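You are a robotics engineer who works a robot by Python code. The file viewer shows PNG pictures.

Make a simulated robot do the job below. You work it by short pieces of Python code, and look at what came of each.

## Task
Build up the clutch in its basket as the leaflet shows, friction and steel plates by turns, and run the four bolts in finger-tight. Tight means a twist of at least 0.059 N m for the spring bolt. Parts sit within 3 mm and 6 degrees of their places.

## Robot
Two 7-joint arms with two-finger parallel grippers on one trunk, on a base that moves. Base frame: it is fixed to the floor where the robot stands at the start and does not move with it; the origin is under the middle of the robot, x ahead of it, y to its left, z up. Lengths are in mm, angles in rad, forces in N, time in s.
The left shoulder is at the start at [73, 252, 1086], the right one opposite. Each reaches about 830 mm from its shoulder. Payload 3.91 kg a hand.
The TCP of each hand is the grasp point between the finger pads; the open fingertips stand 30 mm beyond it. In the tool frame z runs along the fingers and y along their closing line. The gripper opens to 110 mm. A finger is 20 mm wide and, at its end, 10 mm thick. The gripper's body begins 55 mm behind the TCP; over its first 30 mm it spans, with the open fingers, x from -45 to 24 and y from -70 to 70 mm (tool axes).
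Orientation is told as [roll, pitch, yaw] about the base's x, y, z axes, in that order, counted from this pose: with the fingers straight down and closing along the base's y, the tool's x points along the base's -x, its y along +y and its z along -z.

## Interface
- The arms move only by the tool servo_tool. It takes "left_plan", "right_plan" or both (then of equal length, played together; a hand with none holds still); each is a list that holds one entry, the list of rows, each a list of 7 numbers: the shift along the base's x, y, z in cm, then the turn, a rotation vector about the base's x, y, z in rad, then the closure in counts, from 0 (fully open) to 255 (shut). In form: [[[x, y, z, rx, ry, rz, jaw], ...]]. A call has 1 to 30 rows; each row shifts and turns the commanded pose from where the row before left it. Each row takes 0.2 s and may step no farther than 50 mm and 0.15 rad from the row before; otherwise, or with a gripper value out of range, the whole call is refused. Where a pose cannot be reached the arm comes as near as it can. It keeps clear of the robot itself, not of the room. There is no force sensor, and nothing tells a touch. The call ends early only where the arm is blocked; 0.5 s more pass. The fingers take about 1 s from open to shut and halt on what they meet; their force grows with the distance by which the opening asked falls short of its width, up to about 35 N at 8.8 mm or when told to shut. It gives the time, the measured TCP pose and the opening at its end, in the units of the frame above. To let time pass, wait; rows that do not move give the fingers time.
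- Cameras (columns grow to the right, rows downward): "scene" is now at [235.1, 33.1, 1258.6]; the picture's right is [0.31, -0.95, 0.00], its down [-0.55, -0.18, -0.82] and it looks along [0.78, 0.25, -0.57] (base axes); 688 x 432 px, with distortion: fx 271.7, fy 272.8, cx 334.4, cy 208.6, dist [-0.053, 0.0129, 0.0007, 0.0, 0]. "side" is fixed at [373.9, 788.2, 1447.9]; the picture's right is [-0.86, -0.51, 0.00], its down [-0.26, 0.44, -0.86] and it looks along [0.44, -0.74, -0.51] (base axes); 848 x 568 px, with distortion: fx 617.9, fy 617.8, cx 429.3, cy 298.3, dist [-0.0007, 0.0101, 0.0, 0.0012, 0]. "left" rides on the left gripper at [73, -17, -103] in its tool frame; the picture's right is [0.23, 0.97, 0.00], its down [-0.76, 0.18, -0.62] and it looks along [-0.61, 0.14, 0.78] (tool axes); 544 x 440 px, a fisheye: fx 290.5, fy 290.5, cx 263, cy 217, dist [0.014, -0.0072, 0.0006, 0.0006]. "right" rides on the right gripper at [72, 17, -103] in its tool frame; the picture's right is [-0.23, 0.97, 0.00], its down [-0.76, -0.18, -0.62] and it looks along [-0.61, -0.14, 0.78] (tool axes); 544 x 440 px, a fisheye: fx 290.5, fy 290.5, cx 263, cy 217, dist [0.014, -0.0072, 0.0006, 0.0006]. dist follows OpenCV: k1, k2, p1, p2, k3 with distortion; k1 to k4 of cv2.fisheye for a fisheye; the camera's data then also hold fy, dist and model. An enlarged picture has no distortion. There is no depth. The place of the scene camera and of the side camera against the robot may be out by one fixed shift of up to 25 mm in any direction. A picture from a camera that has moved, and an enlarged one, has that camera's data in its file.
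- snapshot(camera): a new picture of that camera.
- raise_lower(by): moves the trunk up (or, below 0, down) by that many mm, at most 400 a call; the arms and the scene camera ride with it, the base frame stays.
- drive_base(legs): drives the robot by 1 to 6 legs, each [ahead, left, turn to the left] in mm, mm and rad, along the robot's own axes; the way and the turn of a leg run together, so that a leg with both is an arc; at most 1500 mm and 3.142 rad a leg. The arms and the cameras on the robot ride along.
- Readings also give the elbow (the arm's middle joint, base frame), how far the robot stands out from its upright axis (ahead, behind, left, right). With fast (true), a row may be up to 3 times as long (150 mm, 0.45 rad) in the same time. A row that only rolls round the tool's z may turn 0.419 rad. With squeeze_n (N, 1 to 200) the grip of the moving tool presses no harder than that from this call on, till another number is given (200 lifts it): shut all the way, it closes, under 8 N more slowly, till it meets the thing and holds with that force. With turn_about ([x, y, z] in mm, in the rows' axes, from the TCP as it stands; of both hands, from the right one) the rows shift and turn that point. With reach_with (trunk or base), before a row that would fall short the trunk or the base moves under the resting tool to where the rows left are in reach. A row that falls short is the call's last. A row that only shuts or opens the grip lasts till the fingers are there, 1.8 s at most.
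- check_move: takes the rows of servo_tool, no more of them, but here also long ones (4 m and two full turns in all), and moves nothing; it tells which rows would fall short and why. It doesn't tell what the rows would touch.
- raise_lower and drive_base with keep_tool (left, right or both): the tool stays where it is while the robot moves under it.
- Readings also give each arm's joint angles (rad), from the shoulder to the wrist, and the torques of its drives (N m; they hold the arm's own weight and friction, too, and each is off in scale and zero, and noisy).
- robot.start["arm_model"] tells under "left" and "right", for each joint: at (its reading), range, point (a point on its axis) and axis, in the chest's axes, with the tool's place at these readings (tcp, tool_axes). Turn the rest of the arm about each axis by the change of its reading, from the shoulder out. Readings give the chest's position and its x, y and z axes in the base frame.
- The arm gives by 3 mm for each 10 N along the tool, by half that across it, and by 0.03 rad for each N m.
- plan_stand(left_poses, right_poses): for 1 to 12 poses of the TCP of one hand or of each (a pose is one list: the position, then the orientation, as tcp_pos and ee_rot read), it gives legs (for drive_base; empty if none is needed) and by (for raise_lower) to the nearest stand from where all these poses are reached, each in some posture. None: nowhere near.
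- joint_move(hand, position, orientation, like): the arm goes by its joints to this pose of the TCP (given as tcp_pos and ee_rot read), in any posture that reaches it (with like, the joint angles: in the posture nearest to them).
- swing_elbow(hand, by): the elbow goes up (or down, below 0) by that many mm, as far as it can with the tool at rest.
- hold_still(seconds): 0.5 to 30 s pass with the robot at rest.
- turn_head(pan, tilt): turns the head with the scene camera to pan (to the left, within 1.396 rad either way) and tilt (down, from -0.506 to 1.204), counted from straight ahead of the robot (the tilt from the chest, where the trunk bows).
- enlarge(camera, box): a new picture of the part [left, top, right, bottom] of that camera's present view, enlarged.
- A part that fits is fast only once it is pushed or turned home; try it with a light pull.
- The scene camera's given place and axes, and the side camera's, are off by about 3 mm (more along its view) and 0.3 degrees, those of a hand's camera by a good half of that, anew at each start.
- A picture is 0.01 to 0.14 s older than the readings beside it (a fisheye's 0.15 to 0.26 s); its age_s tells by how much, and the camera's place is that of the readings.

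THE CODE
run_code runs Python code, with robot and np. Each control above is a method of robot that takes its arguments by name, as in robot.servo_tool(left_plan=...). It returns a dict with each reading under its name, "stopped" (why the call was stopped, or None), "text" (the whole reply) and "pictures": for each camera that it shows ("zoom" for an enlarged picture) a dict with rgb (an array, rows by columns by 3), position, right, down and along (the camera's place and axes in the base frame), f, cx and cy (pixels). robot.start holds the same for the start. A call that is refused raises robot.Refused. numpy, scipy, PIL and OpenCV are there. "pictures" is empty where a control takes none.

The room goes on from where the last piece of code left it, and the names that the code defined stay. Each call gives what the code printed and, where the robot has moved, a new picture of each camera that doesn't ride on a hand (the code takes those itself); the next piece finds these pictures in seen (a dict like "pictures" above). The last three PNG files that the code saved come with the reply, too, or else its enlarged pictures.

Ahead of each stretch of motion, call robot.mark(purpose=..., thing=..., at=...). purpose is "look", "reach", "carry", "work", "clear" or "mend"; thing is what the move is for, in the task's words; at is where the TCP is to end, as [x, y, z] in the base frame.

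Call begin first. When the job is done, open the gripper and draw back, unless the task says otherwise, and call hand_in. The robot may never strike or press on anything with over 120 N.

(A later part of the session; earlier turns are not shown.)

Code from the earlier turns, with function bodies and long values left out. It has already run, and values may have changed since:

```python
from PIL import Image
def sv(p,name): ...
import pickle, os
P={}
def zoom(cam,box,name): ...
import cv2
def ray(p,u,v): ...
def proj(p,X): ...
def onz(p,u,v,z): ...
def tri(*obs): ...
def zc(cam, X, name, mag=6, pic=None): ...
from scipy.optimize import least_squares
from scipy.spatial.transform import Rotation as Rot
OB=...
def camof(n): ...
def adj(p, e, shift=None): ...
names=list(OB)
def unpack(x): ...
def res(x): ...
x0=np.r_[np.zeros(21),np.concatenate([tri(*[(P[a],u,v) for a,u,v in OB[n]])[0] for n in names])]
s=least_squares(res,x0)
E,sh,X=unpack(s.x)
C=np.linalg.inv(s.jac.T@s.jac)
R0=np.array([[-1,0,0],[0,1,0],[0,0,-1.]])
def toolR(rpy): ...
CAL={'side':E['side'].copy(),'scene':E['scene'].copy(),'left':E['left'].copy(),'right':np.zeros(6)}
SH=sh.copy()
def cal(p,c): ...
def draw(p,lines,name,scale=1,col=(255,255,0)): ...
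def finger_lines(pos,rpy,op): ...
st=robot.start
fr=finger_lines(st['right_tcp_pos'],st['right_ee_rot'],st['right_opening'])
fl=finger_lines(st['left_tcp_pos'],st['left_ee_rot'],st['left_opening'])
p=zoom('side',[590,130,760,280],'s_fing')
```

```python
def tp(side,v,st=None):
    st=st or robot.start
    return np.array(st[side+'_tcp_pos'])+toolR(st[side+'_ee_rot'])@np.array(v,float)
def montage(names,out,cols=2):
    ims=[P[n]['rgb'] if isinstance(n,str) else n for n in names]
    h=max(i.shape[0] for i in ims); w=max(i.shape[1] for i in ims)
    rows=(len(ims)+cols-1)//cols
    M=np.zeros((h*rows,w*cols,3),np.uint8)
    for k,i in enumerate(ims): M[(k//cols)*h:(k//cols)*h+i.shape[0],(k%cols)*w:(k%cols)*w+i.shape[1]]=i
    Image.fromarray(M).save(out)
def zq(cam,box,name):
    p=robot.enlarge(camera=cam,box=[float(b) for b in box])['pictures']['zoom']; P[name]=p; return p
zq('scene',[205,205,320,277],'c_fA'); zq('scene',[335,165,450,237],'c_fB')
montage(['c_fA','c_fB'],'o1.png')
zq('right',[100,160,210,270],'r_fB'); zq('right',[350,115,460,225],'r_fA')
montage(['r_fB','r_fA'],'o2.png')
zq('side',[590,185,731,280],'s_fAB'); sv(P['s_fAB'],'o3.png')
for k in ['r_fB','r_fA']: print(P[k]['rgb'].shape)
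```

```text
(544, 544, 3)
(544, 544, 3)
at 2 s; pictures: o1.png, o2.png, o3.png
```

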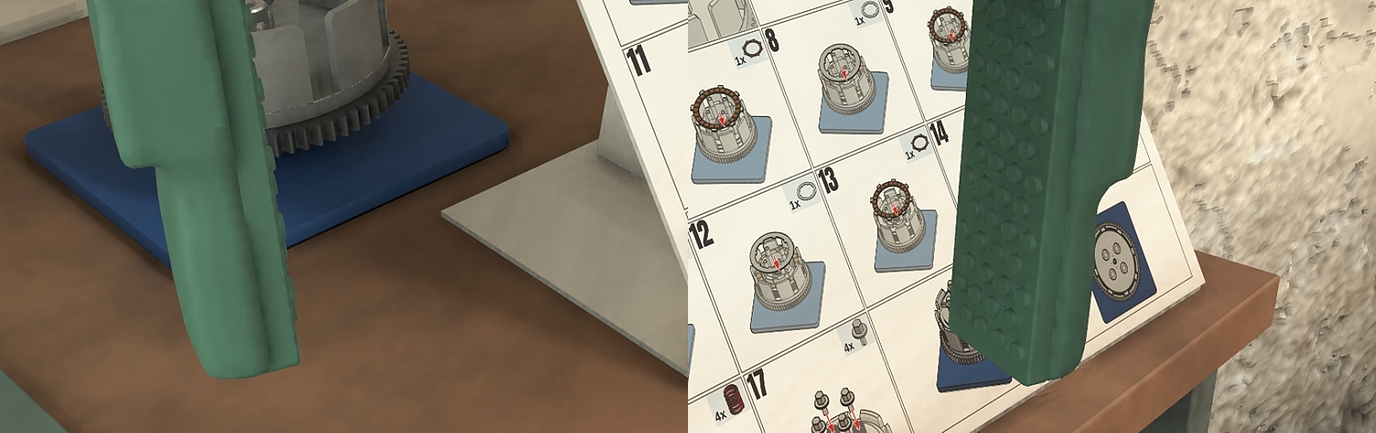

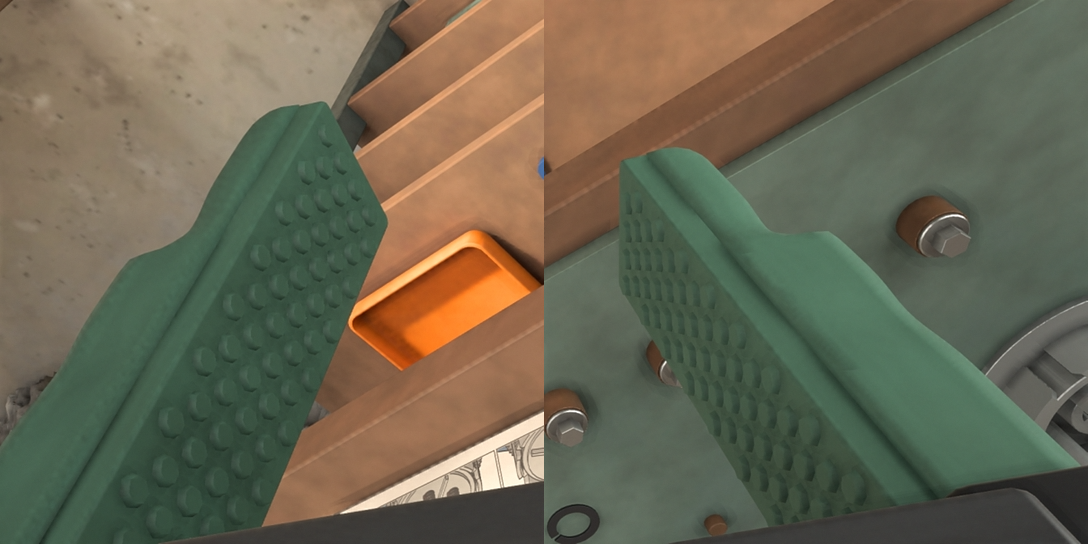

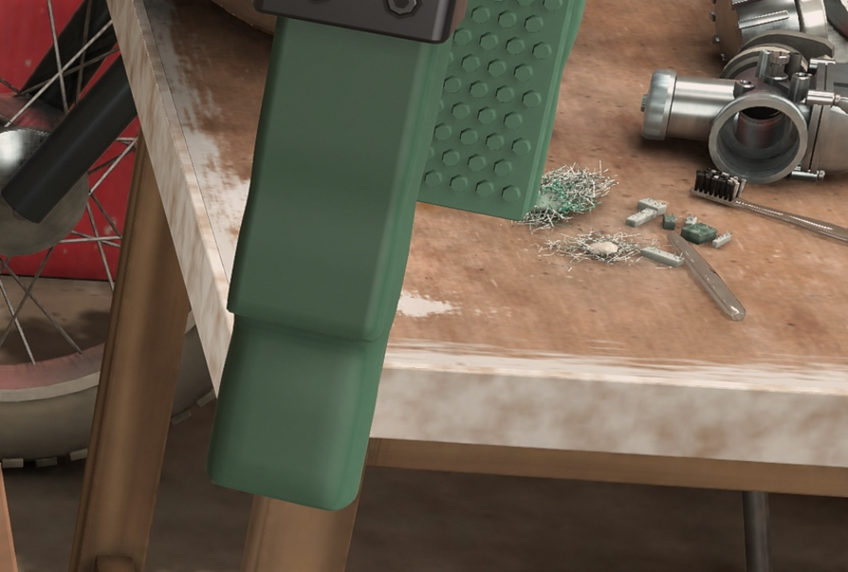

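```python
OB['b1'].append(('r_fA',951-544,240)); OB['b3'].append(('r_fA',570-544,433)); OB['peg3'].append(('r_fA',714-544,527)); OB['clip'].append(('r_fA',573-544,523))
try:
    print(proj(P['r_fA'],[[586,138,910],[607,87,910],[627.6,36,910],[648,-14,910],[742,62,891],[727,-10,885],[761,14,891]]))
except Exception as e: print(e)
```

```text
[[409.27 238.26]
 [270.54 308.32]
 [144.07 371.46]
 [ 30.36 428.59]
 [173.22 522.33]
 [ 29.14 517.53]
 [ 78.83 563.38]]
at 2 s; pictures: none, as the robot has not moved
```

```python
OB['b3']=OB['b3'][:-1]; OB['b4'].append(('r_fA',26,433))
FIX=[(tp('right',[10,-55.4,30]),[('c_fB',338,385),('r_fB',323,102),('s_fAB',520,220)]),
     (tp('right',[-10,-55.4,30]),[('c_fB',263,333),('r_fB',388,222)]),
     (tp('right',[10,55.4,30]),[('c_fA',299,363),('r_fA',77,160)]),
     (tp('right',[-10,55.4,30]),[('r_fA',76,291)]),
     (tp('left',[10,55.3,30]),[('l0_pp',387,330)]),(tp('left',[-10,55.3,30]),[('l0_pp',339,416)]),
     (tp('left',[10,-55.3,30]),[('l0_bolts',358,228)]),(tp('left',[-10,-55.3,30]),[('l0_bolts',357,323)])]
def unpack(x):
    return {'side':x[0:6],'scene':x[6:12],'left':x[12:18],'right':x[18:24]},x[24:27],x[27:].reshape(-1,3)
def res(x,verbose=False):
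    E,sh,X=unpack(x); out=[]
    for n,Xi in zip(names,X):
        for pn,u,v in OB[n]:
            c=camof(pn); q=adj(P[pn],E[c],sh if c in('side','scene') else None)
            d=proj(q,Xi)[0]-[u,v]; out+=list(d/1.0)
            if verbose and np.abs(d).max()>1.5: print(n,pn,d)
    for Xi,obs in FIX:
        for pn,u,v in obs:
            c=camof(pn); q=adj(P[pn],E[c],sh if c in('side','scene') else None)
            d=(proj(q,Xi)[0]-[u,v])*np.dot(Xi-q['position'],q['along'])/q['f']; out+=list(d/0.6)
            if verbose: print(pn,d)
    for c in ('side','scene'): out+=list(E[c]/[2,2,4,.2,.2,.2])
    for c in ('left','right'): out+=list(E[c]/[1.2,1.2,2,.2,.2,.2])
    out+=list(sh/15)
    return np.array(out)
x0=np.r_[np.zeros(27),X.ravel()]
s=least_squares(res,x0); E,sh,X=unpack(s.x); res(s.x,True)
print(E,sh,np.sqrt(np.mean(s.fun**2)))
for n,Xi in zip(names,X): print(n,Xi)
CAL={k:v.copy() for k,v in E.items()}; SH=sh.copy(); PT=dict(zip(names,X))
```

```text
pBR s6_hub [3.43 3.45]
pBR c_pp [ 2.34 -1.4 ]
pBR c_rackL [ 3.27 -0.29]
pBR l0_hub [2.19 5.5 ]
pFR s6_hub [1.   2.75]
pFR c_pp [ 0.51 -2.3 ]
pFR c_rackL [ 1.47 -2.36]
pBL s6_hub [4.24 3.72]
pBL c_pp [ 3.43 -0.67]
pBL c_rackL [ 3.96 -0.01]
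pBL l0_hub [3.33 7.37]
pFL s6_hub [2.43 3.6 ]
pFL c_pp [ 1.71 -2.06]
pFL c_rackL [ 2.9  -2.68]
pFL l0_hub [0.6  2.46]
hC s_pp [-2.19 -1.93]
hC c_pp [-2.73  2.18]
hC l0_pp [-0.42 -2.39]
hBR s_pp [-1.33 -1.61]
hBR c_pp [-1.22  2.13]
hFR s_pp [-4.03 -2.9 ]
hFR c_pp [-5.32  2.65]
hFR l0_pp [-2.18 -4.56]
hFL s_pp [-2.99 -1.83]
hFL c_pp [-4.41  1.39]
hFL l0_pp [-2.33 -3.67]
wash s_wash [4.04 1.81]
wash c_rackL [9.27 3.95]
wash l0_pp [10.81 12.16]
push s_hub [-8.18 -2.22]
push c_pp [-7.85 -1.24]
push l0_pp [-7.26 -9.68]
b4 s_hub [-13.45   3.42]
b4 c_bolts [ 5.03 -2.67]
b4 l0_bolts [ -8.97 -10.23]
b4 r_fA [ 8.58 -6.2 ]
b3 s_hub [-8.08  0.33]
b3 c_bolts [-3.36 -2.33]
b3 l0_bolts [ -7.91 -11.58]
b2 s_hub [-1.48 -3.39]
b2 c_bolts [-1.5   2.36]
b1 s_hub [-11.64  -2.88]
b1 c_bolts [-2.62  0.07]
b1 l0_bolts [-11.23  -6.63]
b1 r_fA [ 2.74 -6.54]
peg1 l0_bolts [-1.77  0.54]
peg2 c_bolts [-1.28  2.31]
peg2 s_hub [-0.8  -2.68]
peg3 c_bolts [-3.76  2.35]
peg3 s_hub [ 2.97 -0.04]
peg3 l0_bolts [ 1.74 -1.41]
peg3 r_fA [-2.79  7.84]
shaft s6_bask [0.38 7.7 ]
shaft c_bask [ 4.18 -9.29]
clip c_bolts [-2.21  0.86]
clip r_fA [-1.78  2.8 ]
c_fB [-4.06  4.86]
r_fB [ 0.55 -0.67]
s_fAB [ 28.16 -14.6 ]
c_fB [-4.04  4.72]
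r_fB [-0.38 -0.17]
c_fA [11.6  -4.11]
r_fA [-4.6   3.28]
r_fA [-5.48  1.97]
l0_pp [-6.29  0.7 ]
l0_pp [-3.6   0.24]
l0_bolts [14.43  9.25]
l0_bolts [15.72  6.04]
{'side': array([-31.34,   0.79,  35.57,   3.8 ,   8.16,  -0.45]), 'scene': array([ -7.32,   2.44, -24.73,   2.13,   2.71,  -2.41]), 'left': array([ 14.79,  12.61, -31.  ,   3.87,  -6.23,   0.63]), 'right': array([-9.16,  1.58, -5.86,  0.61,  3.44, -0.59])} [15.84  5.74 -5.97] 8.40814520290178
pBR [ 648.27  174.43 1007.73]
pFR [ 616.82  172.95 1007.29]
pBL [ 649.44  206.24 1003.9 ]
pFL [ 618.19  204.39 1003.14]
hC [528.49 297.42 948.44]
hBR [547.08 284.95 950.93]
hFR [514.89 277.91 950.64]
hBL [541.98 317.2  946.92]
hFL [509.81 310.12 946.49]
wash [652.13 364.44 941.13]
push [501.99 198.86 983.37]
b4 [ 567.22  -19.81 1009.03]
b3 [ 552.65   23.83 1004.08]
b2 [538.23  65.47 998.15]
b1 [528.32 109.99 989.57]
peg1 [628.88 124.66 977.59]
peg2 [642.39  83.3  981.31]
peg3 [652.06  43.32 988.24]
peg4 [664.44   2.07 994.22]
shaft [ 826.46 -108.22 1064.41]
clip [630.35 -16.   992.04]
at 2 s; pictures: none, as the robot has not moved
```

```python
for Xi,obs in FIX:
    for pn,u,v in obs:
        c=camof(pn); q=adj(P[pn],np.zeros(6),np.array([15,1,-12.]) if c in('side','scene') else None)
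        print(pn,proj(q,Xi)[0],(u,v),np.dot(Xi-q['position'],q['along'])/q['f'])
for k in ['s_fAB','c_fA','c_fB','r_fA','r_fB','l0_bolts']: print(k,{a:b for a,b in P[k].items() if a!='rgb'})
```

```text
c_fB [360.66 334.5 ] (338, 385) 0.1381717181804735
r_fB [319.15  96.72] (323, 102) 0.12686728306495765
s_fAB [1101.76 -143.24] (520, 220) 0.23239578927361965
c_fB [277.48 276.78] (263, 333) 0.1482741418291098
r_fB [385.07 221.65] (388, 222) 0.13690127821765846
c_fA [329.91 299.95] (299, 363) 0.11192924675802404
r_fA [ 64.09 157.95] (77, 160) 0.13524722369586922
r_fA [ 64.31 287.4 ] (76, 291) 0.14715279892861904
l0_pp [385.38 317.38] (387, 330) 0.167282791713855
l0_pp [334.96 411.93] (339, 416) 0.18087427525292984
l0_bolts [338.54 213.06] (358, 228) 0.1724035015255175
l0_bolts [339.16 314.78] (357, 323) 0.1880415791110167
s_fAB {'position': array([ 373.9,  788.2, 1447.9]), 'right': array([-0.86, -0.51,  0.  ]), 'down': array([-0.26,  0.44, -0.86]), 'along': array([ 0.44, -0.74, -0.51]), 'f': 3719.2, 'cx': -965.2, 'cy': 681.5, 'age_s': 0.114}
c_fA {'position': array([ 234.9,  -49.8, 1276.8]), 'right': array([-0.43, -0.9 ,  0.  ]), 'down': array([-0.39,  0.19, -0.9 ]), 'along': array([ 0.81, -0.39, -0.43]), 'f': 1599.5, 'cx': 772.6, 'cy': 23.9, 'age_s': 0.105}
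c_fB {'position': array([ 234.9,  -49.8, 1276.8]), 'right': array([-0.43, -0.9 ,  0.  ]), 'down': array([-0.39,  0.19, -0.9 ]), 'along': array([ 0.81, -0.39, -0.43]), 'f': 1607.9, 'cx': -3.7, 'cy': 262.2, 'age_s': 0.105}
r_fA {'position': array([ 342.4, -106.3, 1293.9]), 'right': array([ 0.23,  0.97, -0.  ]), 'down': array([ 0.76, -0.18,  0.62]), 'along': array([ 0.61, -0.14, -0.78]), 'f': 1018.1, 'cx': -314.0, 'cy': 477.1, 'age_s': 0.229}
r_fB {'position': array([ 342.4, -106.3, 1293.9]), 'right': array([ 0.23,  0.97, -0.  ]), 'down': array([ 0.76, -0.18,  0.62]), 'along': array([ 0.61, -0.14, -0.78]), 'f': 1208.0, 'cx': 766.7, 'cy': 281.5, 'age_s': 0.229}
l0_bolts {'position': array([ 406.1,  205.9, 1319.8]), 'right': array([-0.23,  0.97, -0.  ]), 'down': array([0.76, 0.18, 0.62]), 'along': array([ 0.61,  0.14, -0.78]), 'f': 777.0, 'cx': 638.5, 'cy': 463.4, 'age_s': 0.187}
at 2 s; pictures: none, as the robot has not moved
```

```python
FIX[0]=(FIX[0][0],FIX[0][1][:2]); FIX[6][1].append(('s_fAB',520,220))
s=least_squares(res,x0); E,sh,X=unpack(s.x); res(s.x,True)
print(E,sh,np.sqrt(np.mean(s.fun**2)))
for n,Xi in zip(names,X): print(n,Xi)
CAL={k:v.copy() for k,v in E.items()}; SH=sh.copy(); PT=dict(zip(names,X))
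```

```text
b1 l0_bolts [-2.05  1.95]
c_fB [0.43 0.23]
r_fB [ 0.05 -0.25]
c_fB [-0.6  -1.16]
r_fB [0.2  0.46]
c_fA [-0.01  0.23]
r_fA [-0.58 -0.23]
r_fA [-0.56 -0.41]
l0_pp [ 0.04 -0.5 ]
l0_pp [-0.16  0.53]
l0_bolts [ 0.19 -0.42]
s_fAB [ 0.09 -0.29]
l0_bolts [0.21 0.06]
{'side': array([ 0.17,  1.84, -0.76, -0.08, -0.08,  0.12]), 'scene': array([-1.62, -1.31,  2.29,  0.07, -0.08, -0.02]), 'left': array([-0.96, -0.2 , -4.32,  0.26, -0.31, -0.14]), 'right': array([-1.6 , -0.36,  0.84,  0.01,  0.22,  0.18])} [14.23 -4.12 -6.65] 0.6277575183841263
pBR [711.52 208.77 941.1 ]
pFR [676.19 205.82 941.27]
pBL [708.38 244.24 941.22]
pFL [673.45 240.85 941.05]
hC [564.12 340.88 895.98]
hBR [585.92 328.42 896.32]
hFR [551.51 319.27 896.36]
hBL [576.54 362.67 896.28]
hFL [542.31 353.45 896.29]
wash [693.27 419.32 889.81]
push [545.35 231.24 921.98]
b4 [646.32 -16.92 915.43]
b3 [625.76  33.52 915.45]
b2 [605.28  84.05 915.53]
b1 [584.18 134.87 915.23]
peg1 [699.62 154.54 897.51]
peg2 [720.06 107.17 896.16]
peg3 [739.88  59.11 896.4 ]
peg4 [759.08  11.26 896.59]
shaft [ 965.71 -122.79  957.32]
clip [724.64 -11.93 891.02]
at 2 s; pictures: none, as the robot has not moved
```

```python
def cp(n): return cal(P[n],camof(n))
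def circ(c,r,n=120,ax=None):
    t=np.linspace(0,2*np.pi,n+1); a,b=(np.array([1.,0,0]),np.array([0,1.,0])) if ax is None else ax
    return np.array(c)+r*np.outer(np.cos(t),a)+r*np.outer(np.sin(t),b)
def fit_rz(p,cxy,pts,z0):
    def f(x): return [np.linalg.norm(onz(p,u,v,x[1])[:2]-cxy)-x[0] for u,v in pts]
    s=least_squares(f,[30,z0]); return s.x, np.abs(s.fun).max()
HC=np.mean([PT[k] for k in('pBR','pFR','pBL','pFL')],0); print(HC)
p=cp('s6_hub')
print('flange top',fit_rz(p,HC[:2],[(181,338),(664,345),(423,501),(300,478),(560,472),(215,258),(635,268)],892))
print('drum in',fit_rz(p,HC[:2],[(270,250),(578,250),(424,152),(420,350),(330,330),(520,331)],917))
print('drum out',fit_rz(p,HC[:2],[(238,250),(610,250),(424,133),(420,373),(290,337),(560,335)],917))
print('groove',fit_rz(p,HC[:2],[(350,350),(485,358),(254,243),(595,240)],917))
print('boss out',fit_rz(p,HC[:2],[(353,285),(424,240),(424,333),(495,285)],910))
print('boss in',fit_rz(p,HC[:2],[(371,284),(424,251),(415,319)],910))
for nm,uv in [('flange bottom',(423,514)),('drum base',(417,459)),('post line',(466,297))]:
    o,d=ray(p,*uv)
    for r in {'flange bottom':[56],'drum base':[43],'post line':[5.3]}[nm]:
        c=HC[:2] if nm!='post line' else PT['pFL'][:2]
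        a=d[:2]@d[:2];b=2*(o[:2]-c)@d[:2];cc=(o[:2]-c)@(o[:2]-c)-r*r
        t=(-b-np.sqrt(b*b-4*a*cc))/2/a; print(nm,o+t*d)
p=cp('s6_bask'); BC=PT['shaft']
print('tang top outer',fit_rz(p,BC[:2],[(420,253),(500,246),(290,236),(345,248),(560,229),(225,170),(619,172),(385,93),(520,102),(270,122)],965))
print('tang top inner',fit_rz(p,BC[:2],[(420,246),(500,239),(290,227),(345,241),(385,99),(520,108)],965))
print('floor inner',fit_rz(p,BC[:2],[(350,210),(385,206),(430,205),(490,210),(545,221),(300,218),(270,230)],935))
print('floor outer',fit_rz(p,BC[:2],[(385,365),(440,365),(530,350),(300,348)],935))
print('shaft top',fit_rz(p,BC[:2],[(395,207),(449,207),(422,219),(422,194)],957))
```

```text
[692.39 224.92 941.16]
flange top (array([ 53.79, 892.39]), np.float64(0.5365039209684781))
drum in (array([ 34.02, 916.48]), np.float64(0.2475043304692477))
drum out (array([ 41.05, 916.48]), np.float64(0.48924548937539214))
groove (array([ 37.75, 916.32]), np.float64(0.40883152674791035))
boss out (array([ 15.8 , 905.77]), np.float64(0.33614470528961604))
boss in (array([ 11.61, 906.02]), np.float64(0.13810874891407465))
flange bottom [664.86 273.69 890.69]
drum base [672.36 262.97 894.13]
post line [670.74 245.4  926.67]
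tang top outer (array([ 62.62, 969.7 ]), np.float64(0.8799625366530037))
tang top inner (array([ 58.13, 969.76]), np.float64(0.5142808408566353))
floor inner (array([ 77.79, 922.51]), np.float64(2.406824135679642))
floor outer (array([ 60.59, 930.99]), np.float64(0.2578818166945993))
shaft top (array([  9.07, 956.89]), np.float64(0.5491891698839471))
at 2 s; pictures: none, as the robot has not moved
```

```python
d=PT['b1']-PT['b4']; TH=np.arctan2(-d[0],d[1]); print('bench heading',np.degrees(TH))
U=np.array([np.cos(TH),np.sin(TH),0]); W=np.array([-np.sin(TH),np.cos(TH),0]); Z=np.array([0,0,1.])
def uw(X): X=np.array(X,float); return np.array([X@U,X@W,X[2]])
def xy(u,w,z): return u*U+w*W+z*Z
for k in PT: print(k,uw(PT[k]))
T1,e=tri((cp('s6_fr'),511,50),(cp('c_rackL'),252,50)); print('tab',uw(T1),e)
def onpl(p,u,v,n,dist):
    o,d=ray(p,u,v); return o+d*(dist-o@n)/(d@n)
def fitc(Q):
    s=least_squares(lambda x: np.hypot(Q[:,0]-x[0],Q[:,1]-x[1])-x[2],[Q[:,0].mean(),Q[:,1].mean(),50]); return s.x,np.abs(s.fun).max()
w0=T1@W+1.5
for nm,pts in [('out',[(130,215),(160,120),(230,70),(330,48),(440,55),(600,122),(705,290),(690,400),(640,450),(185,355),(225,400)]),('in',[(190,220),(215,155),(280,110),(360,98),(450,108),(550,150),(620,225),(645,320),(620,390),(215,315),(270,372)])]:
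    Q=np.array([uw(onpl(cp('s6_fr'),u,v,W,w0))[[0,2]] for u,v in pts]); print(nm,fitc(Q))
zc('side',(365,318),'s6_st',pic=P['side0'])
zc('side',(335,375),'s6_fr2',pic=P['side0'])
```

```text
bench heading 22.262563159218857
pBR [737.57 -76.36 941.1 ]
pFR [703.76 -65.7  941.27]
pBL [748.11 -42.34 941.22]
pFL [714.5  -32.24 941.05]
hC [651.21 101.75 895.98]
hBR [666.66  81.96 896.32]
hFR [631.36  86.53 896.36]
hBL [670.97 117.21 896.28]
hFL [635.79 121.64 896.29]
wash [800.45 125.41 889.81]
push [592.3    7.39 921.98]
b4 [ 591.73 -260.52  915.43]
b3 [ 591.81 -206.05  915.45]
b2 [ 592.01 -151.53  915.53]
b1 [591.73 -96.5  915.23]
peg1 [ 706.01 -122.03  897.51]
peg2 [ 706.99 -173.62  896.16]
peg3 [ 707.12 -225.6   896.4 ]
peg4 [ 706.77 -277.16  896.59]
shaft [ 847.2  -479.49  957.32]
clip [ 666.11 -285.57  891.02]
tab [ 843.48   96.77 1010.26] [8.77, 8.77]
out (array([864.25, 942.65,  56.24]), np.float64(1.7234594094780746))
in (array([864.22, 942.99,  44.1 ]), np.float64(1.0565776670783649))
at 2 s; pictures: s6_st.png, s6_fr2.png
```

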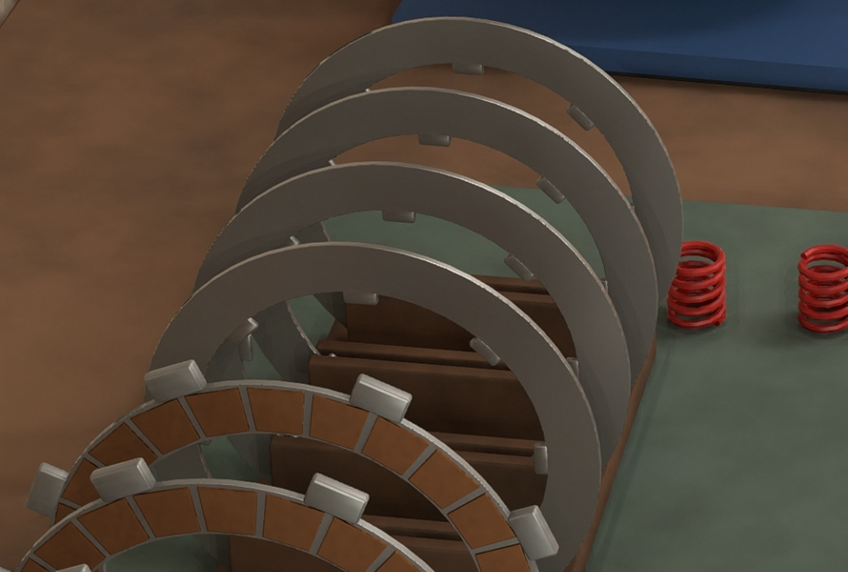

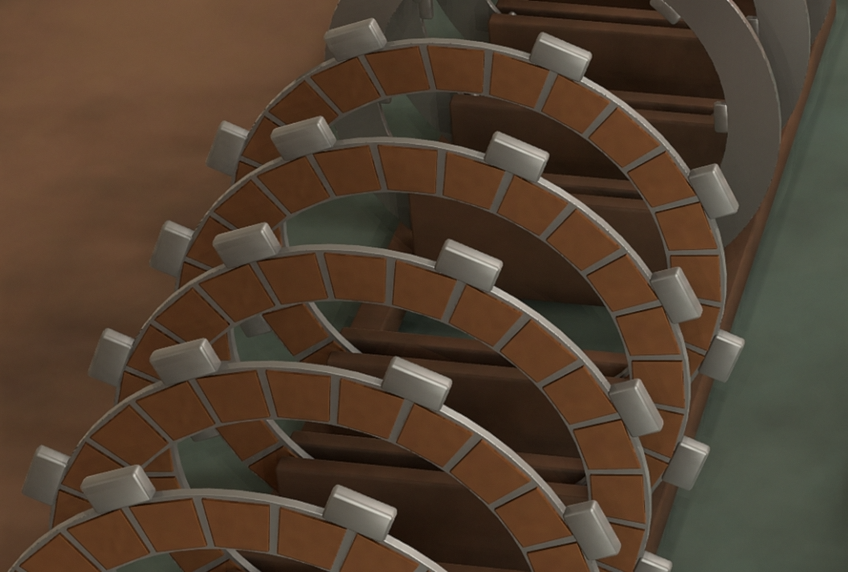

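```python
for a,b in [((511,55),(235,85)),((268,36),(252,53)),((693,213),(233,178)),((711,392),(250,260))]:
    T1,e=tri((cp('s6_fr'),*a),(cp('c_rackL'),*b)); print('tab',uw(T1),e)
for a,b in [((361,510),(311,83)),((417,383),(386,80)),((469,265),(461,78)),((517,156),(538,74)),((561,56),(0,0))]:
    pass
for a,b in [((118,486),(252,53)),((185,359),(323,50)),((246,244),(394,48)),((302,136),(465,46)),((355,37),(536,44))]:
    T1,e=tri((cp('s6_fr2'),*a),(cp('c_rackL'),*b)); print('backtab',uw(T1),e)
```

```text
tab [ 839.77  101.44 1002.58] [0.1, 0.1]
tab [ 884.34  101.96 1001.28] [0.6, 0.6]
tab [808.52 102.29 969.53] [0.55, 0.55]
tab [807.89 102.57 924.95] [0.64, 0.64]
backtab [ 884.37  102.   1001.21] [0.54, 0.54]
backtab [ 884.15   66.45 1001.71] [0.45, 0.45]
backtab [ 884.1    30.76 1001.66] [0.42, 0.42]
backtab [ 884.1    -5.25 1001.76] [0.56, 0.56]
backtab [ 883.9   -41.43 1001.79] [0.54, 0.54]
at 2 s; pictures: none, as the robot has not moved
```

```python
w0=102+1.5
for nm,pts in [('out',[(130,215),(160,120),(230,70),(330,48),(440,55),(600,122),(705,290),(690,400),(640,450),(185,355),(225,400)]),('in',[(190,220),(215,155),(280,110),(360,98),(450,108),(550,150),(620,225),(645,320),(620,390),(215,315),(270,372)])]:
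    Q=np.array([uw(onpl(cp('s6_fr'),u,v,W,w0))[[0,2]] for u,v in pts]); print(nm,fitc(Q))
def frame_pts(L,c,a,b,n): 
    L=np.array(L,float); return np.array(c)+np.outer(L[:,0],a)+np.outer(L[:,1],b)+np.outer(L[:,2],n)
def rz(L,t):
    return np.array(L,float)@Rot.from_euler('z',t).as_matrix().T
def ring(r,z,n=96):
    t=np.linspace(0,2*np.pi,n+1); return np.c_[r*np.cos(t),r*np.sin(t),np.full(n+1,z)]
def fr_model(ph,ro=55,ri=43,rt=61.5,tw=12,th=3):
    L=[ring(ro,th/2),ring(ri,th/2),ring(ro,-th/2),ring(ri,-th/2)]
    for k in range(8):
        for z in (th/2,-th/2): L.append(rz([[ro-.3,-tw/2,z],[rt,-tw/2,z],[rt,tw/2,z],[ro-.3,tw/2,z]],ph+k*np.pi/4))
    return L
def st_model(ph,ro=55,ri=42,rt=38.5,tw=7,th=1.6):
    L=[ring(ro,th/2),ring(ri,th/2),ring(ro,-th/2),ring(ri,-th/2)]
    for k in range(8):
        for z in (th/2,-th/2): L.append(rz([[ri,-tw/2,z],[rt,-tw/2,z],[rt,tw/2,z],[ri,tw/2,z]],ph+k*np.pi/4))
    return L
def place(M,c,a,b,n): return [frame_pts(L,c,a,b,n) for L in M]
Ls=[]
for k in range(5): Ls+=place(fr_model(np.pi/8),xy(862,102-35.9*k,946.7),-U,Z,W)
draw(cp('s6_fr'),Ls[:20],'o1.png',1.5)
Lt=[]
for k in range(4): Lt+=place(st_model(0),xy(862,-113.5-35.9*k,946.7),-U,Z,W)
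draw(cp('s6_st'),Lt,'o2.png',1.5)
draw(cp('c_rackR'),Ls+Lt,'o3.png',2)
```

```text
out (array([861.99, 948.04,  55.63]), np.float64(1.704757313863638))
in (array([861.95, 948.38,  43.62]), np.float64(1.045112229494947))
at 2 s; pictures: o1.png, o2.png, o3.png
```

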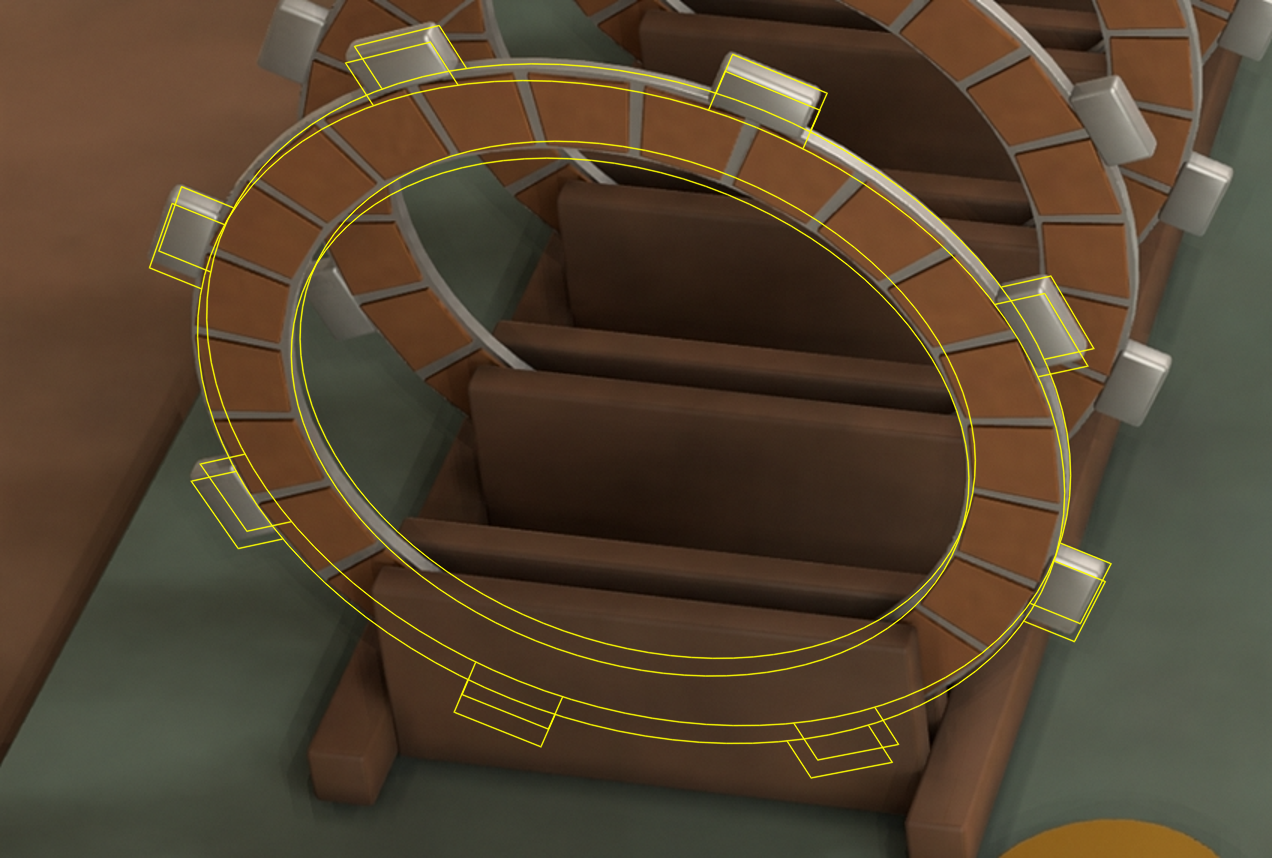

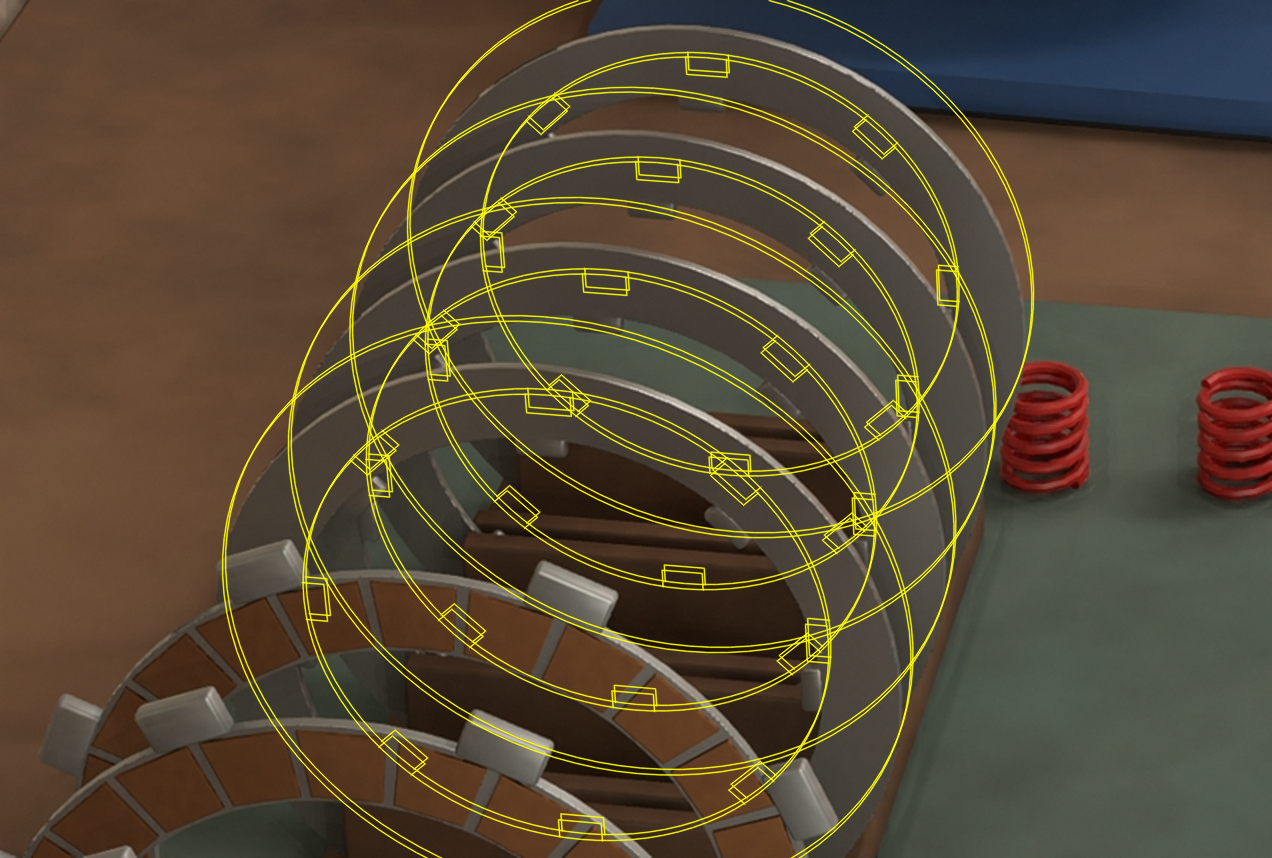

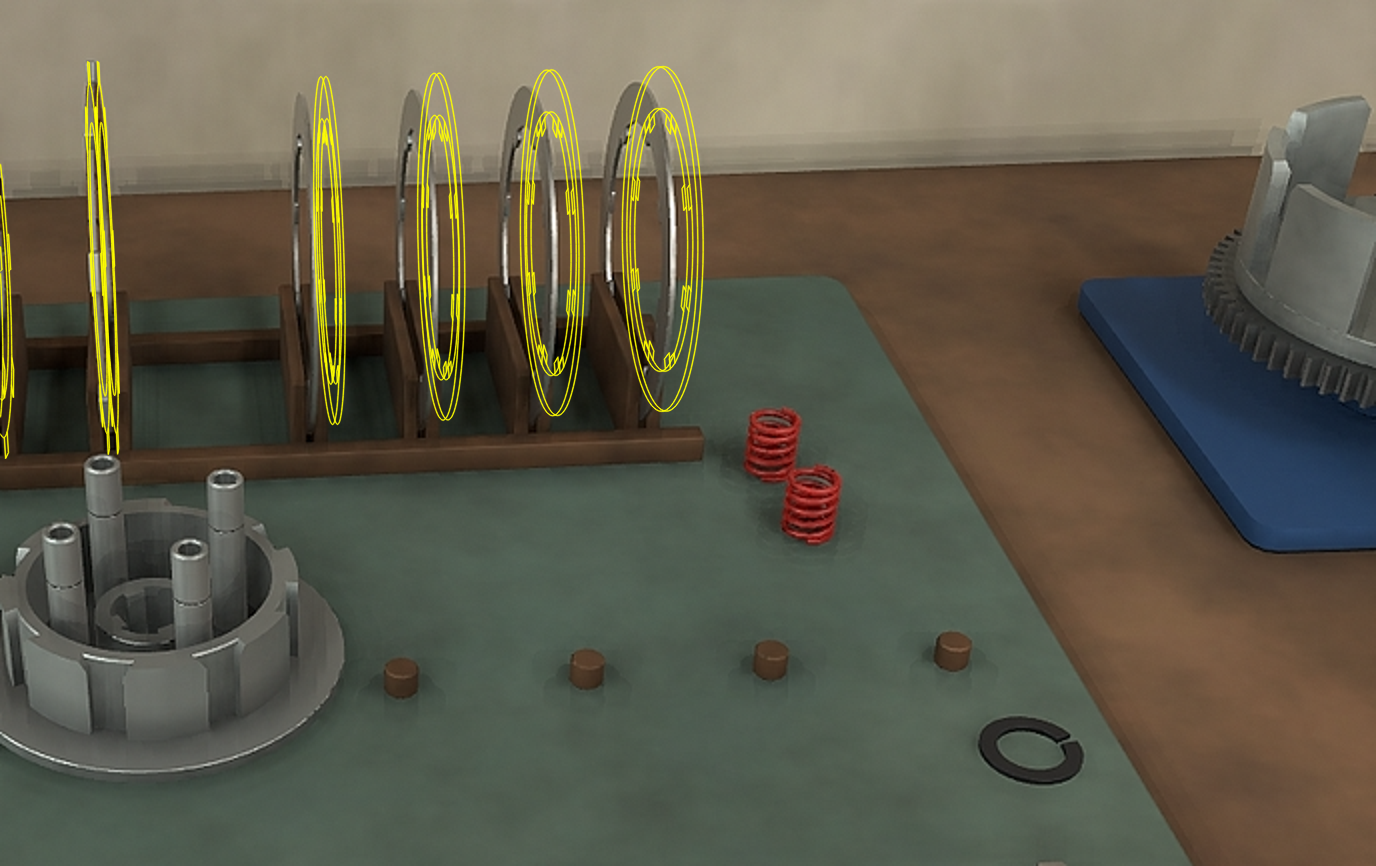

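```python
p=cp('scene0'); ps=cp('side0')
print('bench corner',uw(tri((p,89,320),(cp('left0'),434,47))[0]))
for uv in [(89,320),(300,310),(500,297),(680,281)]: print('edge',uw(onz(p,*uv,882)))
for uv in [(203,163),(400,158),(550,154)]: print('back',uw(onz(p,*uv,882)))
for uv in [(600,330),(620,450),(638,560),(578,190)]: print('edge side',uw(onz(ps,*uv,882)))
for nm,a,b in [('spr1',('s_wash',127,356),('c_rackL',132,240)),('spr2',('s_wash',709,146),('c_rackL',238,356)),('spr3',('s6_st',699,254),('c_rackR',387,210)),('spr4',('s6_st',827,258),('c_rackR',407,239))]:
    Xs,e=tri((cp(a[0]),*a[1:]),(cp(b[0]),*b[1:])); print(nm,uw(Xs),e); PT[nm]=Xs
for nm,a,b in [('leaf top-left',('s_leaf',290,153),('lf_all',144,56)),('leaf top-right',('s_leaf',344,14),('lf_all',449,10)),('leaf bot-left',('s_leaf',494,556),('lf_all',281,411)),('leaf foot',('s_leaf',211,534),('lf_all',143,323))]:
    Xs,e=tri((cp(a[0]),*a[1:]),(cp(b[0]),*b[1:])); print(nm,uw(Xs),e)
def pose(u,w,z,yaw=0): return [float(a) for a in list(xy(u,w,z))+[0,0,TH+yaw]]
for L,R_ in [([pose(862,102,1020),pose(862,-212,1020)],[pose(847,-479,965),pose(847,-479,1080)]),(None,[pose(847,-479,965),pose(847,-479,1080)])]:
    try:
        r=robot.plan_stand(left_poses=L,right_poses=R_) if L else robot.plan_stand(right_poses=R_); print(r['text'])
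    except Exception as e: print(e)
```

```text
bench corner [501.99 298.76 876.06]
edge [498.1 291.6 882. ]
edge [495.36 -33.11 882.  ]
edge [ 490.78 -358.33  882.  ]
edge [ 491.56 -702.28  882.  ]
back [1044.47  286.68  882.  ]
back [1025.94 -339.77  882.  ]
back [1025.89 -870.02  882.  ]
edge side [ 505.38 -286.14  882.  ]
edge side [504.65 -14.17 882.  ]
edge side [504.68 144.07 882.  ]
edge side [ 504.05 -920.94  882.  ]
spr1 [865.52 178.84 906.6 ] [0.69, 0.69]
spr2 [749.45 100.66 907.08] [0.22, 0.22]
spr3 [ 809.81 -250.91  909.21] [0.56, 0.56]
spr4 [ 775.55 -254.54  908.88] [0.45, 0.45]
leaf top-left [ 694.97 -493.95 1146.66] [1.66, 1.66]
leaf top-right [ 672.97 -910.46 1140.68] [2.99, 2.99]
leaf bot-left [ 544.   -489.8   881.14] [1.14, 1.14]
leaf foot [ 734.41 -493.82  882.54] [0.31, 0.31]
legs: None
by: None
legs: [[225.0, -75.0, 0.0], [0.0, 0.0, 1.047]]
by: 0.0
at 2 s; pictures: scene, side
```

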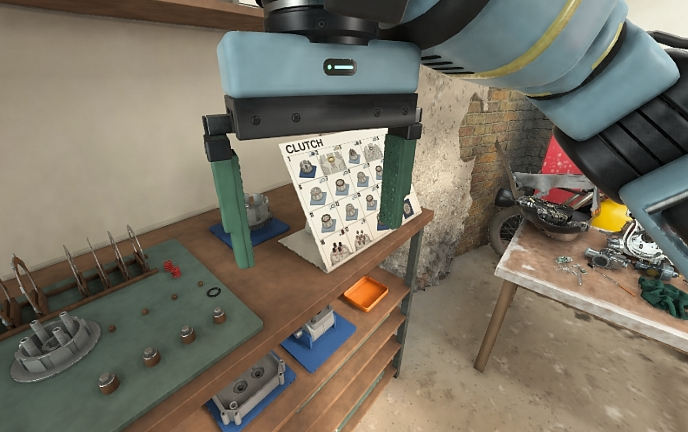

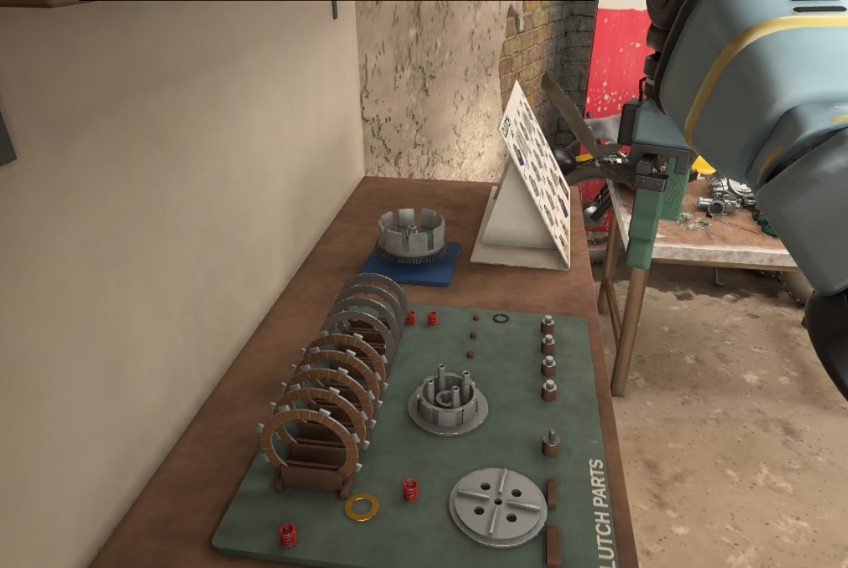

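```python
def pose2(pos,R):
    return [float(a) for a in list(pos)+list(Rot.from_matrix(R@R0.T).as_euler('xyz'))]
def Rt(z,y):
    z=np.array(z,float);z/=np.linalg.norm(z); y=np.array(y,float); y=y-z*(y@z); y/=np.linalg.norm(y); return np.c_[np.cross(y,z),y,z]
def q(L=None,R_=None):
    kw={}
    if L: kw['left_poses']=L
    if R_: kw['right_poses']=R_
    r=robot.plan_stand(**kw); legs=r['legs']
    if legs is None: print('none'); return
    x=y=h=0
    for a,b,t in legs:
        x+=a*np.cos(h)-b*np.sin(h); y+=a*np.sin(h)+b*np.cos(h); h+=t
    print(legs,r['by'],'uw',uw([x,y,0])[:2],'phi',np.degrees(h-TH).round(0))
R45=Rt(U-Z,W)
def rackpose(w): return pose2(xy(862,w,947)-75*R45[:,2],R45)
B=[pose(847,-479,965),pose(847,-479,1060)]
q([rackpose(102),rackpose(-212)],B)
q([rackpose(102)],B)
q(None,B+[pose(800,125,919),pose(866,179,925)])
for uu in (750,800,850,900,950):
    print(uu,end=' '); q([pose(uu,100,1000)],[pose(uu,-400,1000)])
```

```text
[[300.0, -150.0, 0.0], [0.0, 0.0, 0.524]] 0.0 uw [ 220.81 -252.47] phi 8.0
[[300.0, -150.0, 0.0], [0.0, 0.0, 0.524]] 0.0 uw [ 220.81 -252.47] phi 8.0
[[225.0, 0.0, 0.0], [0.0, 0.0, 1.571]] 100.0 uw [208.23 -85.24] phi 68.0
750 [[225.0, 0.0, 0.0], [0.0, 0.0, 0.262]] 0.0 uw [208.23 -85.24] phi -7.0
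800 [[225.0, 0.0, 0.0], [0.0, 0.0, 0.262]] 0.0 uw [208.23 -85.24] phi -7.0
850 [[300.0, -150.0, 0.0], [0.0, 0.0, 0.262]] 0.0 uw [ 220.81 -252.47] phi -7.0
900 none
950 none
at 2 s; pictures: scene, side
```

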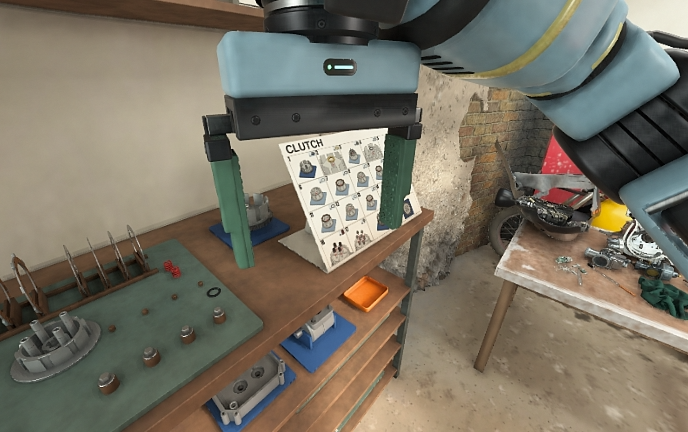

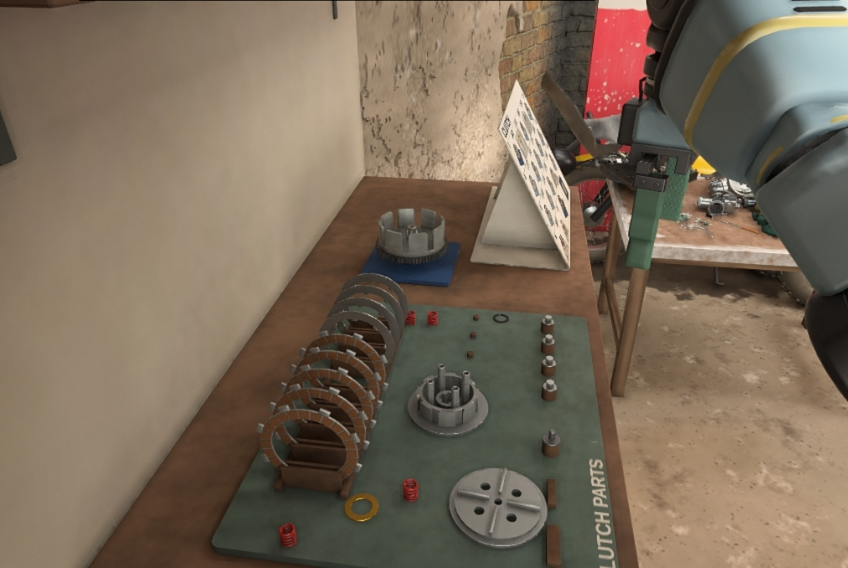

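```python
r=robot.check_move(right_plan=[[[10,10,-10,0,0,0,0]]]); print(r['text']); print([k for k in r])
for uv in [(100,340),(60,400),(20,300),(160,410)]: print('floor',uw(onz(cp('scene0'),*uv,0)))
AM=robot.start['arm_model']
def fk(side,qv):
    m=AM[side]; Rm=np.eye(3); t=np.zeros(3); pts=[]; axs=[]
    for i in range(7):
        a=np.array(m['axis'][i]); a=a/np.linalg.norm(a); p=np.array(m['point'][i])
        pts.append(Rm@p+t); axs.append(Rm@a)
        Ri=Rot.from_rotvec(a*(qv[i]-m['at'][i])).as_matrix()
        t=t+Rm@(p-Ri@p); Rm=Rm@Ri
    return Rm@np.array(m['tcp'])+t, Rm@np.array(m['tool_axes']).T, np.array(pts), np.array(axs)
st=robot.start
Cp=np.array(st['chest position']); Ca=np.array(st['chest axes']).T
for sd in('left','right'):
    p,R,pts,_=fk(sd,st[sd+'_joint angles']); print(Cp+Ca@p,st[sd+'_tcp_pos'],(Ca@R).round(3).tolist()); print(Cp+pts@Ca.T)
print(fk('right',np.zeros(7))[:3])
```

```text
every row is in reach
['stopped', 'text', 'every row is in reach', 'pictures']
floor [ 999.61 1023.88    0.  ]
floor [ 743.86 1031.46    0.  ]
floor [1269.09 1633.9     0.  ]
floor [683.44 598.75   0.  ]
[ 477.46  223.12 1217.74] [476.5, 222.0, 1218.3] [[-1.0, -0.001, -0.0], [-0.001, 1.0, 0.001], [0.0, 0.001, -1.0]]
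[[  73.39  182.6  1085.98]
 [  73.39  252.6  1085.98]
 [ 136.02  312.16 1135.91]
 [ 296.34  427.06 1263.54]
 [ 365.97  375.64 1319.  ]
 [ 477.5   222.91 1407.75]
 [ 477.49  223.   1352.68]]
[ 414.12 -123.1  1189.63] [414.5, -123.8, 1189.3] [[-1.0, 0.002, -0.001], [0.002, 1.0, 0.001], [0.001, 0.001, -1.0]]
[[  73.39 -181.4  1085.98]
 [  73.39 -251.4  1085.98]
 [ 151.27 -299.15 1126.22]
 [ 340.8  -385.57 1234.81]
 [ 380.82 -309.11 1290.54]
 [ 414.32 -123.18 1379.66]
 [ 414.19 -123.09 1324.69]]
(array([  19.89, -252.2 , -829.95]), array([[-1., -0., -0.],
       [-0.,  1., -0.],
       [ 0., -0., -1.]]), array([[  20.  , -182.  ,    0.  ],
       [  20.  , -252.  ,    0.  ],
       [  19.94, -251.98,  -99.82],
       [  49.96, -252.07, -332.8 ],
       [  19.94, -252.01, -431.04],
       [  19.9 , -252.01, -639.92],
       [  19.85, -252.1 , -694.89]]))
at 2 s; pictures: scene, side
```

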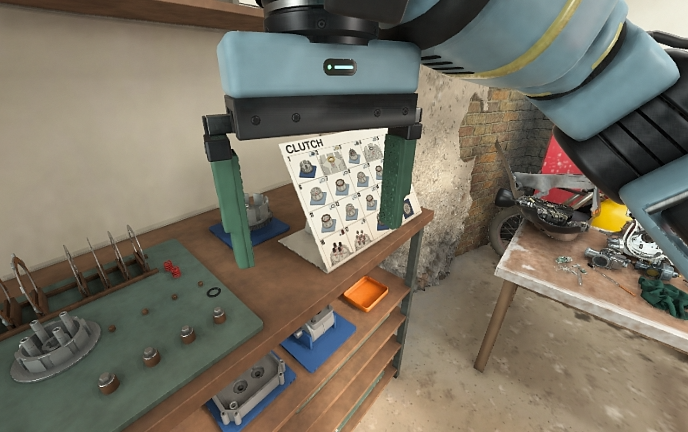

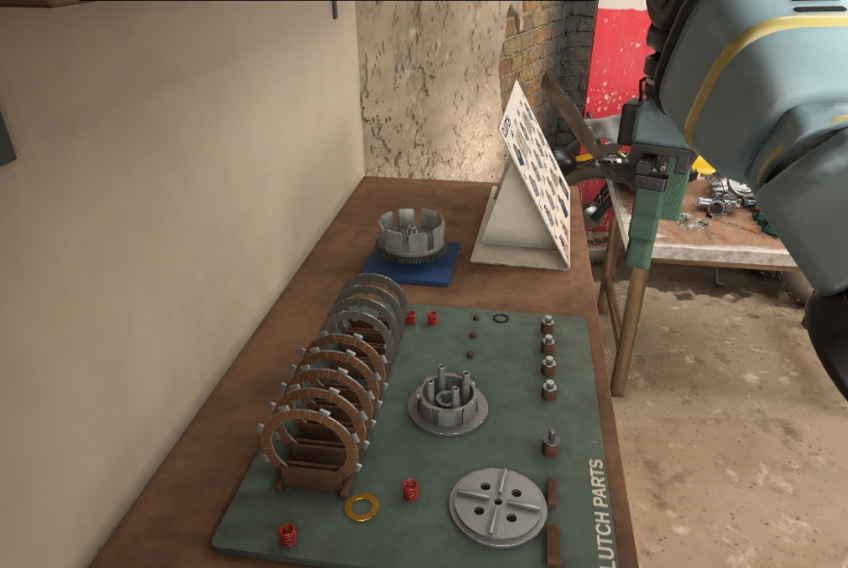

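```python
ST=dict(robot.start)
def row_to(side,pos,R,jaw=0):
    p0=np.array(ST[side+'_tcp_pos']); R0_=toolR(ST[side+'_ee_rot'])
    return [float(a) for a in list((np.array(pos)-p0)/10)+list(Rot.from_matrix(R@R0_.T).as_rotvec())]+[jaw]
def chk(side,pos,R): return robot.check_move(**{side+'_plan':[[row_to(side,pos,R)]]})['text']
for el,dist in [(0,800),(0,850),(0,880),(30,850),(30,900),(60,900),(60,950),(-30,860),(-30,950)]:
    d=np.array([np.cos(np.radians(el)),0,np.sin(np.radians(el))])
    print(el,dist,chk('right',np.array([73,-252,1086])+dist*d,Rt(d,[0,1,0])))
```

```text
0 800 right hand would fall short: row 1 (row 1: joint 5 at its end (1 is at the shoulder); short by 32.0 mm and 0.105 rad; another posture of the arm reaches the last pose; with reach_with the robot looks for a place from which the rows are in reach)
0 850 right hand would fall short: row 1 (row 1: the arm is stretched; short by 19.0 mm and 0.052 rad; no clear posture reaches the last pose from here; it does with the base 100.0 mm ahead and 0.0 to the left; with reach_with the robot looks for a place from which the rows are in reach)
0 880 right hand would fall short: row 1 (row 1: the arm is stretched; short by 53.0 mm and 0.157 rad; no clear posture reaches the last pose from here; it does with the base 100.0 mm ahead and 0.0 to the left; with reach_with the robot looks for a place from which the rows are in reach)
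30 850 right hand would fall short: row 1 (row 1: the arm is stretched; short by 18.0 mm and 0.07 rad; the last pose is in reach with the trunk moved by 50.0 mm; with reach_with the robot looks for a place from which the rows are in reach)
30 900 right hand would fall short: row 1 (row 1: the arm is stretched; short by 80.0 mm and 0.297 rad; no clear posture reaches the last pose from here; it does with the base 200.0 mm ahead and 0.0 to the left; with reach_with the robot looks for a place from which the rows are in reach)
60 900 right hand would fall short: row 1 (row 1: joint 1, 5 at its end (1 is at the shoulder); short by 109.0 mm and 0.419 rad; the last pose is in reach with the trunk moved by 100.0 mm; with reach_with the robot looks for a place from which the rows are in reach)
60 950 right hand would fall short: row 1 (row 1: joint 1, 5 at its end (1 is at the shoulder); short by 197.0 mm and 0.681 rad; no clear posture reaches the last pose from here; it does with the base 200.0 mm ahead and 0.0 to the left and the trunk moved by 150.0; with reach_with the robot looks for a place from which the rows are in reach)
-30 860 right hand would fall short: row 1 (row 1: the arm is stretched; short by 28.0 mm and 0.052 rad; the last pose is in reach with the trunk moved by -150.0 mm; with reach_with the robot looks for a place from which the rows are in reach)
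-30 950 right hand would fall short: row 1 (row 1: the arm is stretched; short by 134.0 mm and 0.192 rad; the last pose is in reach with the trunk moved by -300.0 mm; with reach_with the robot looks for a place from which the rows are in reach)
at 2 s; pictures: scene, side
```

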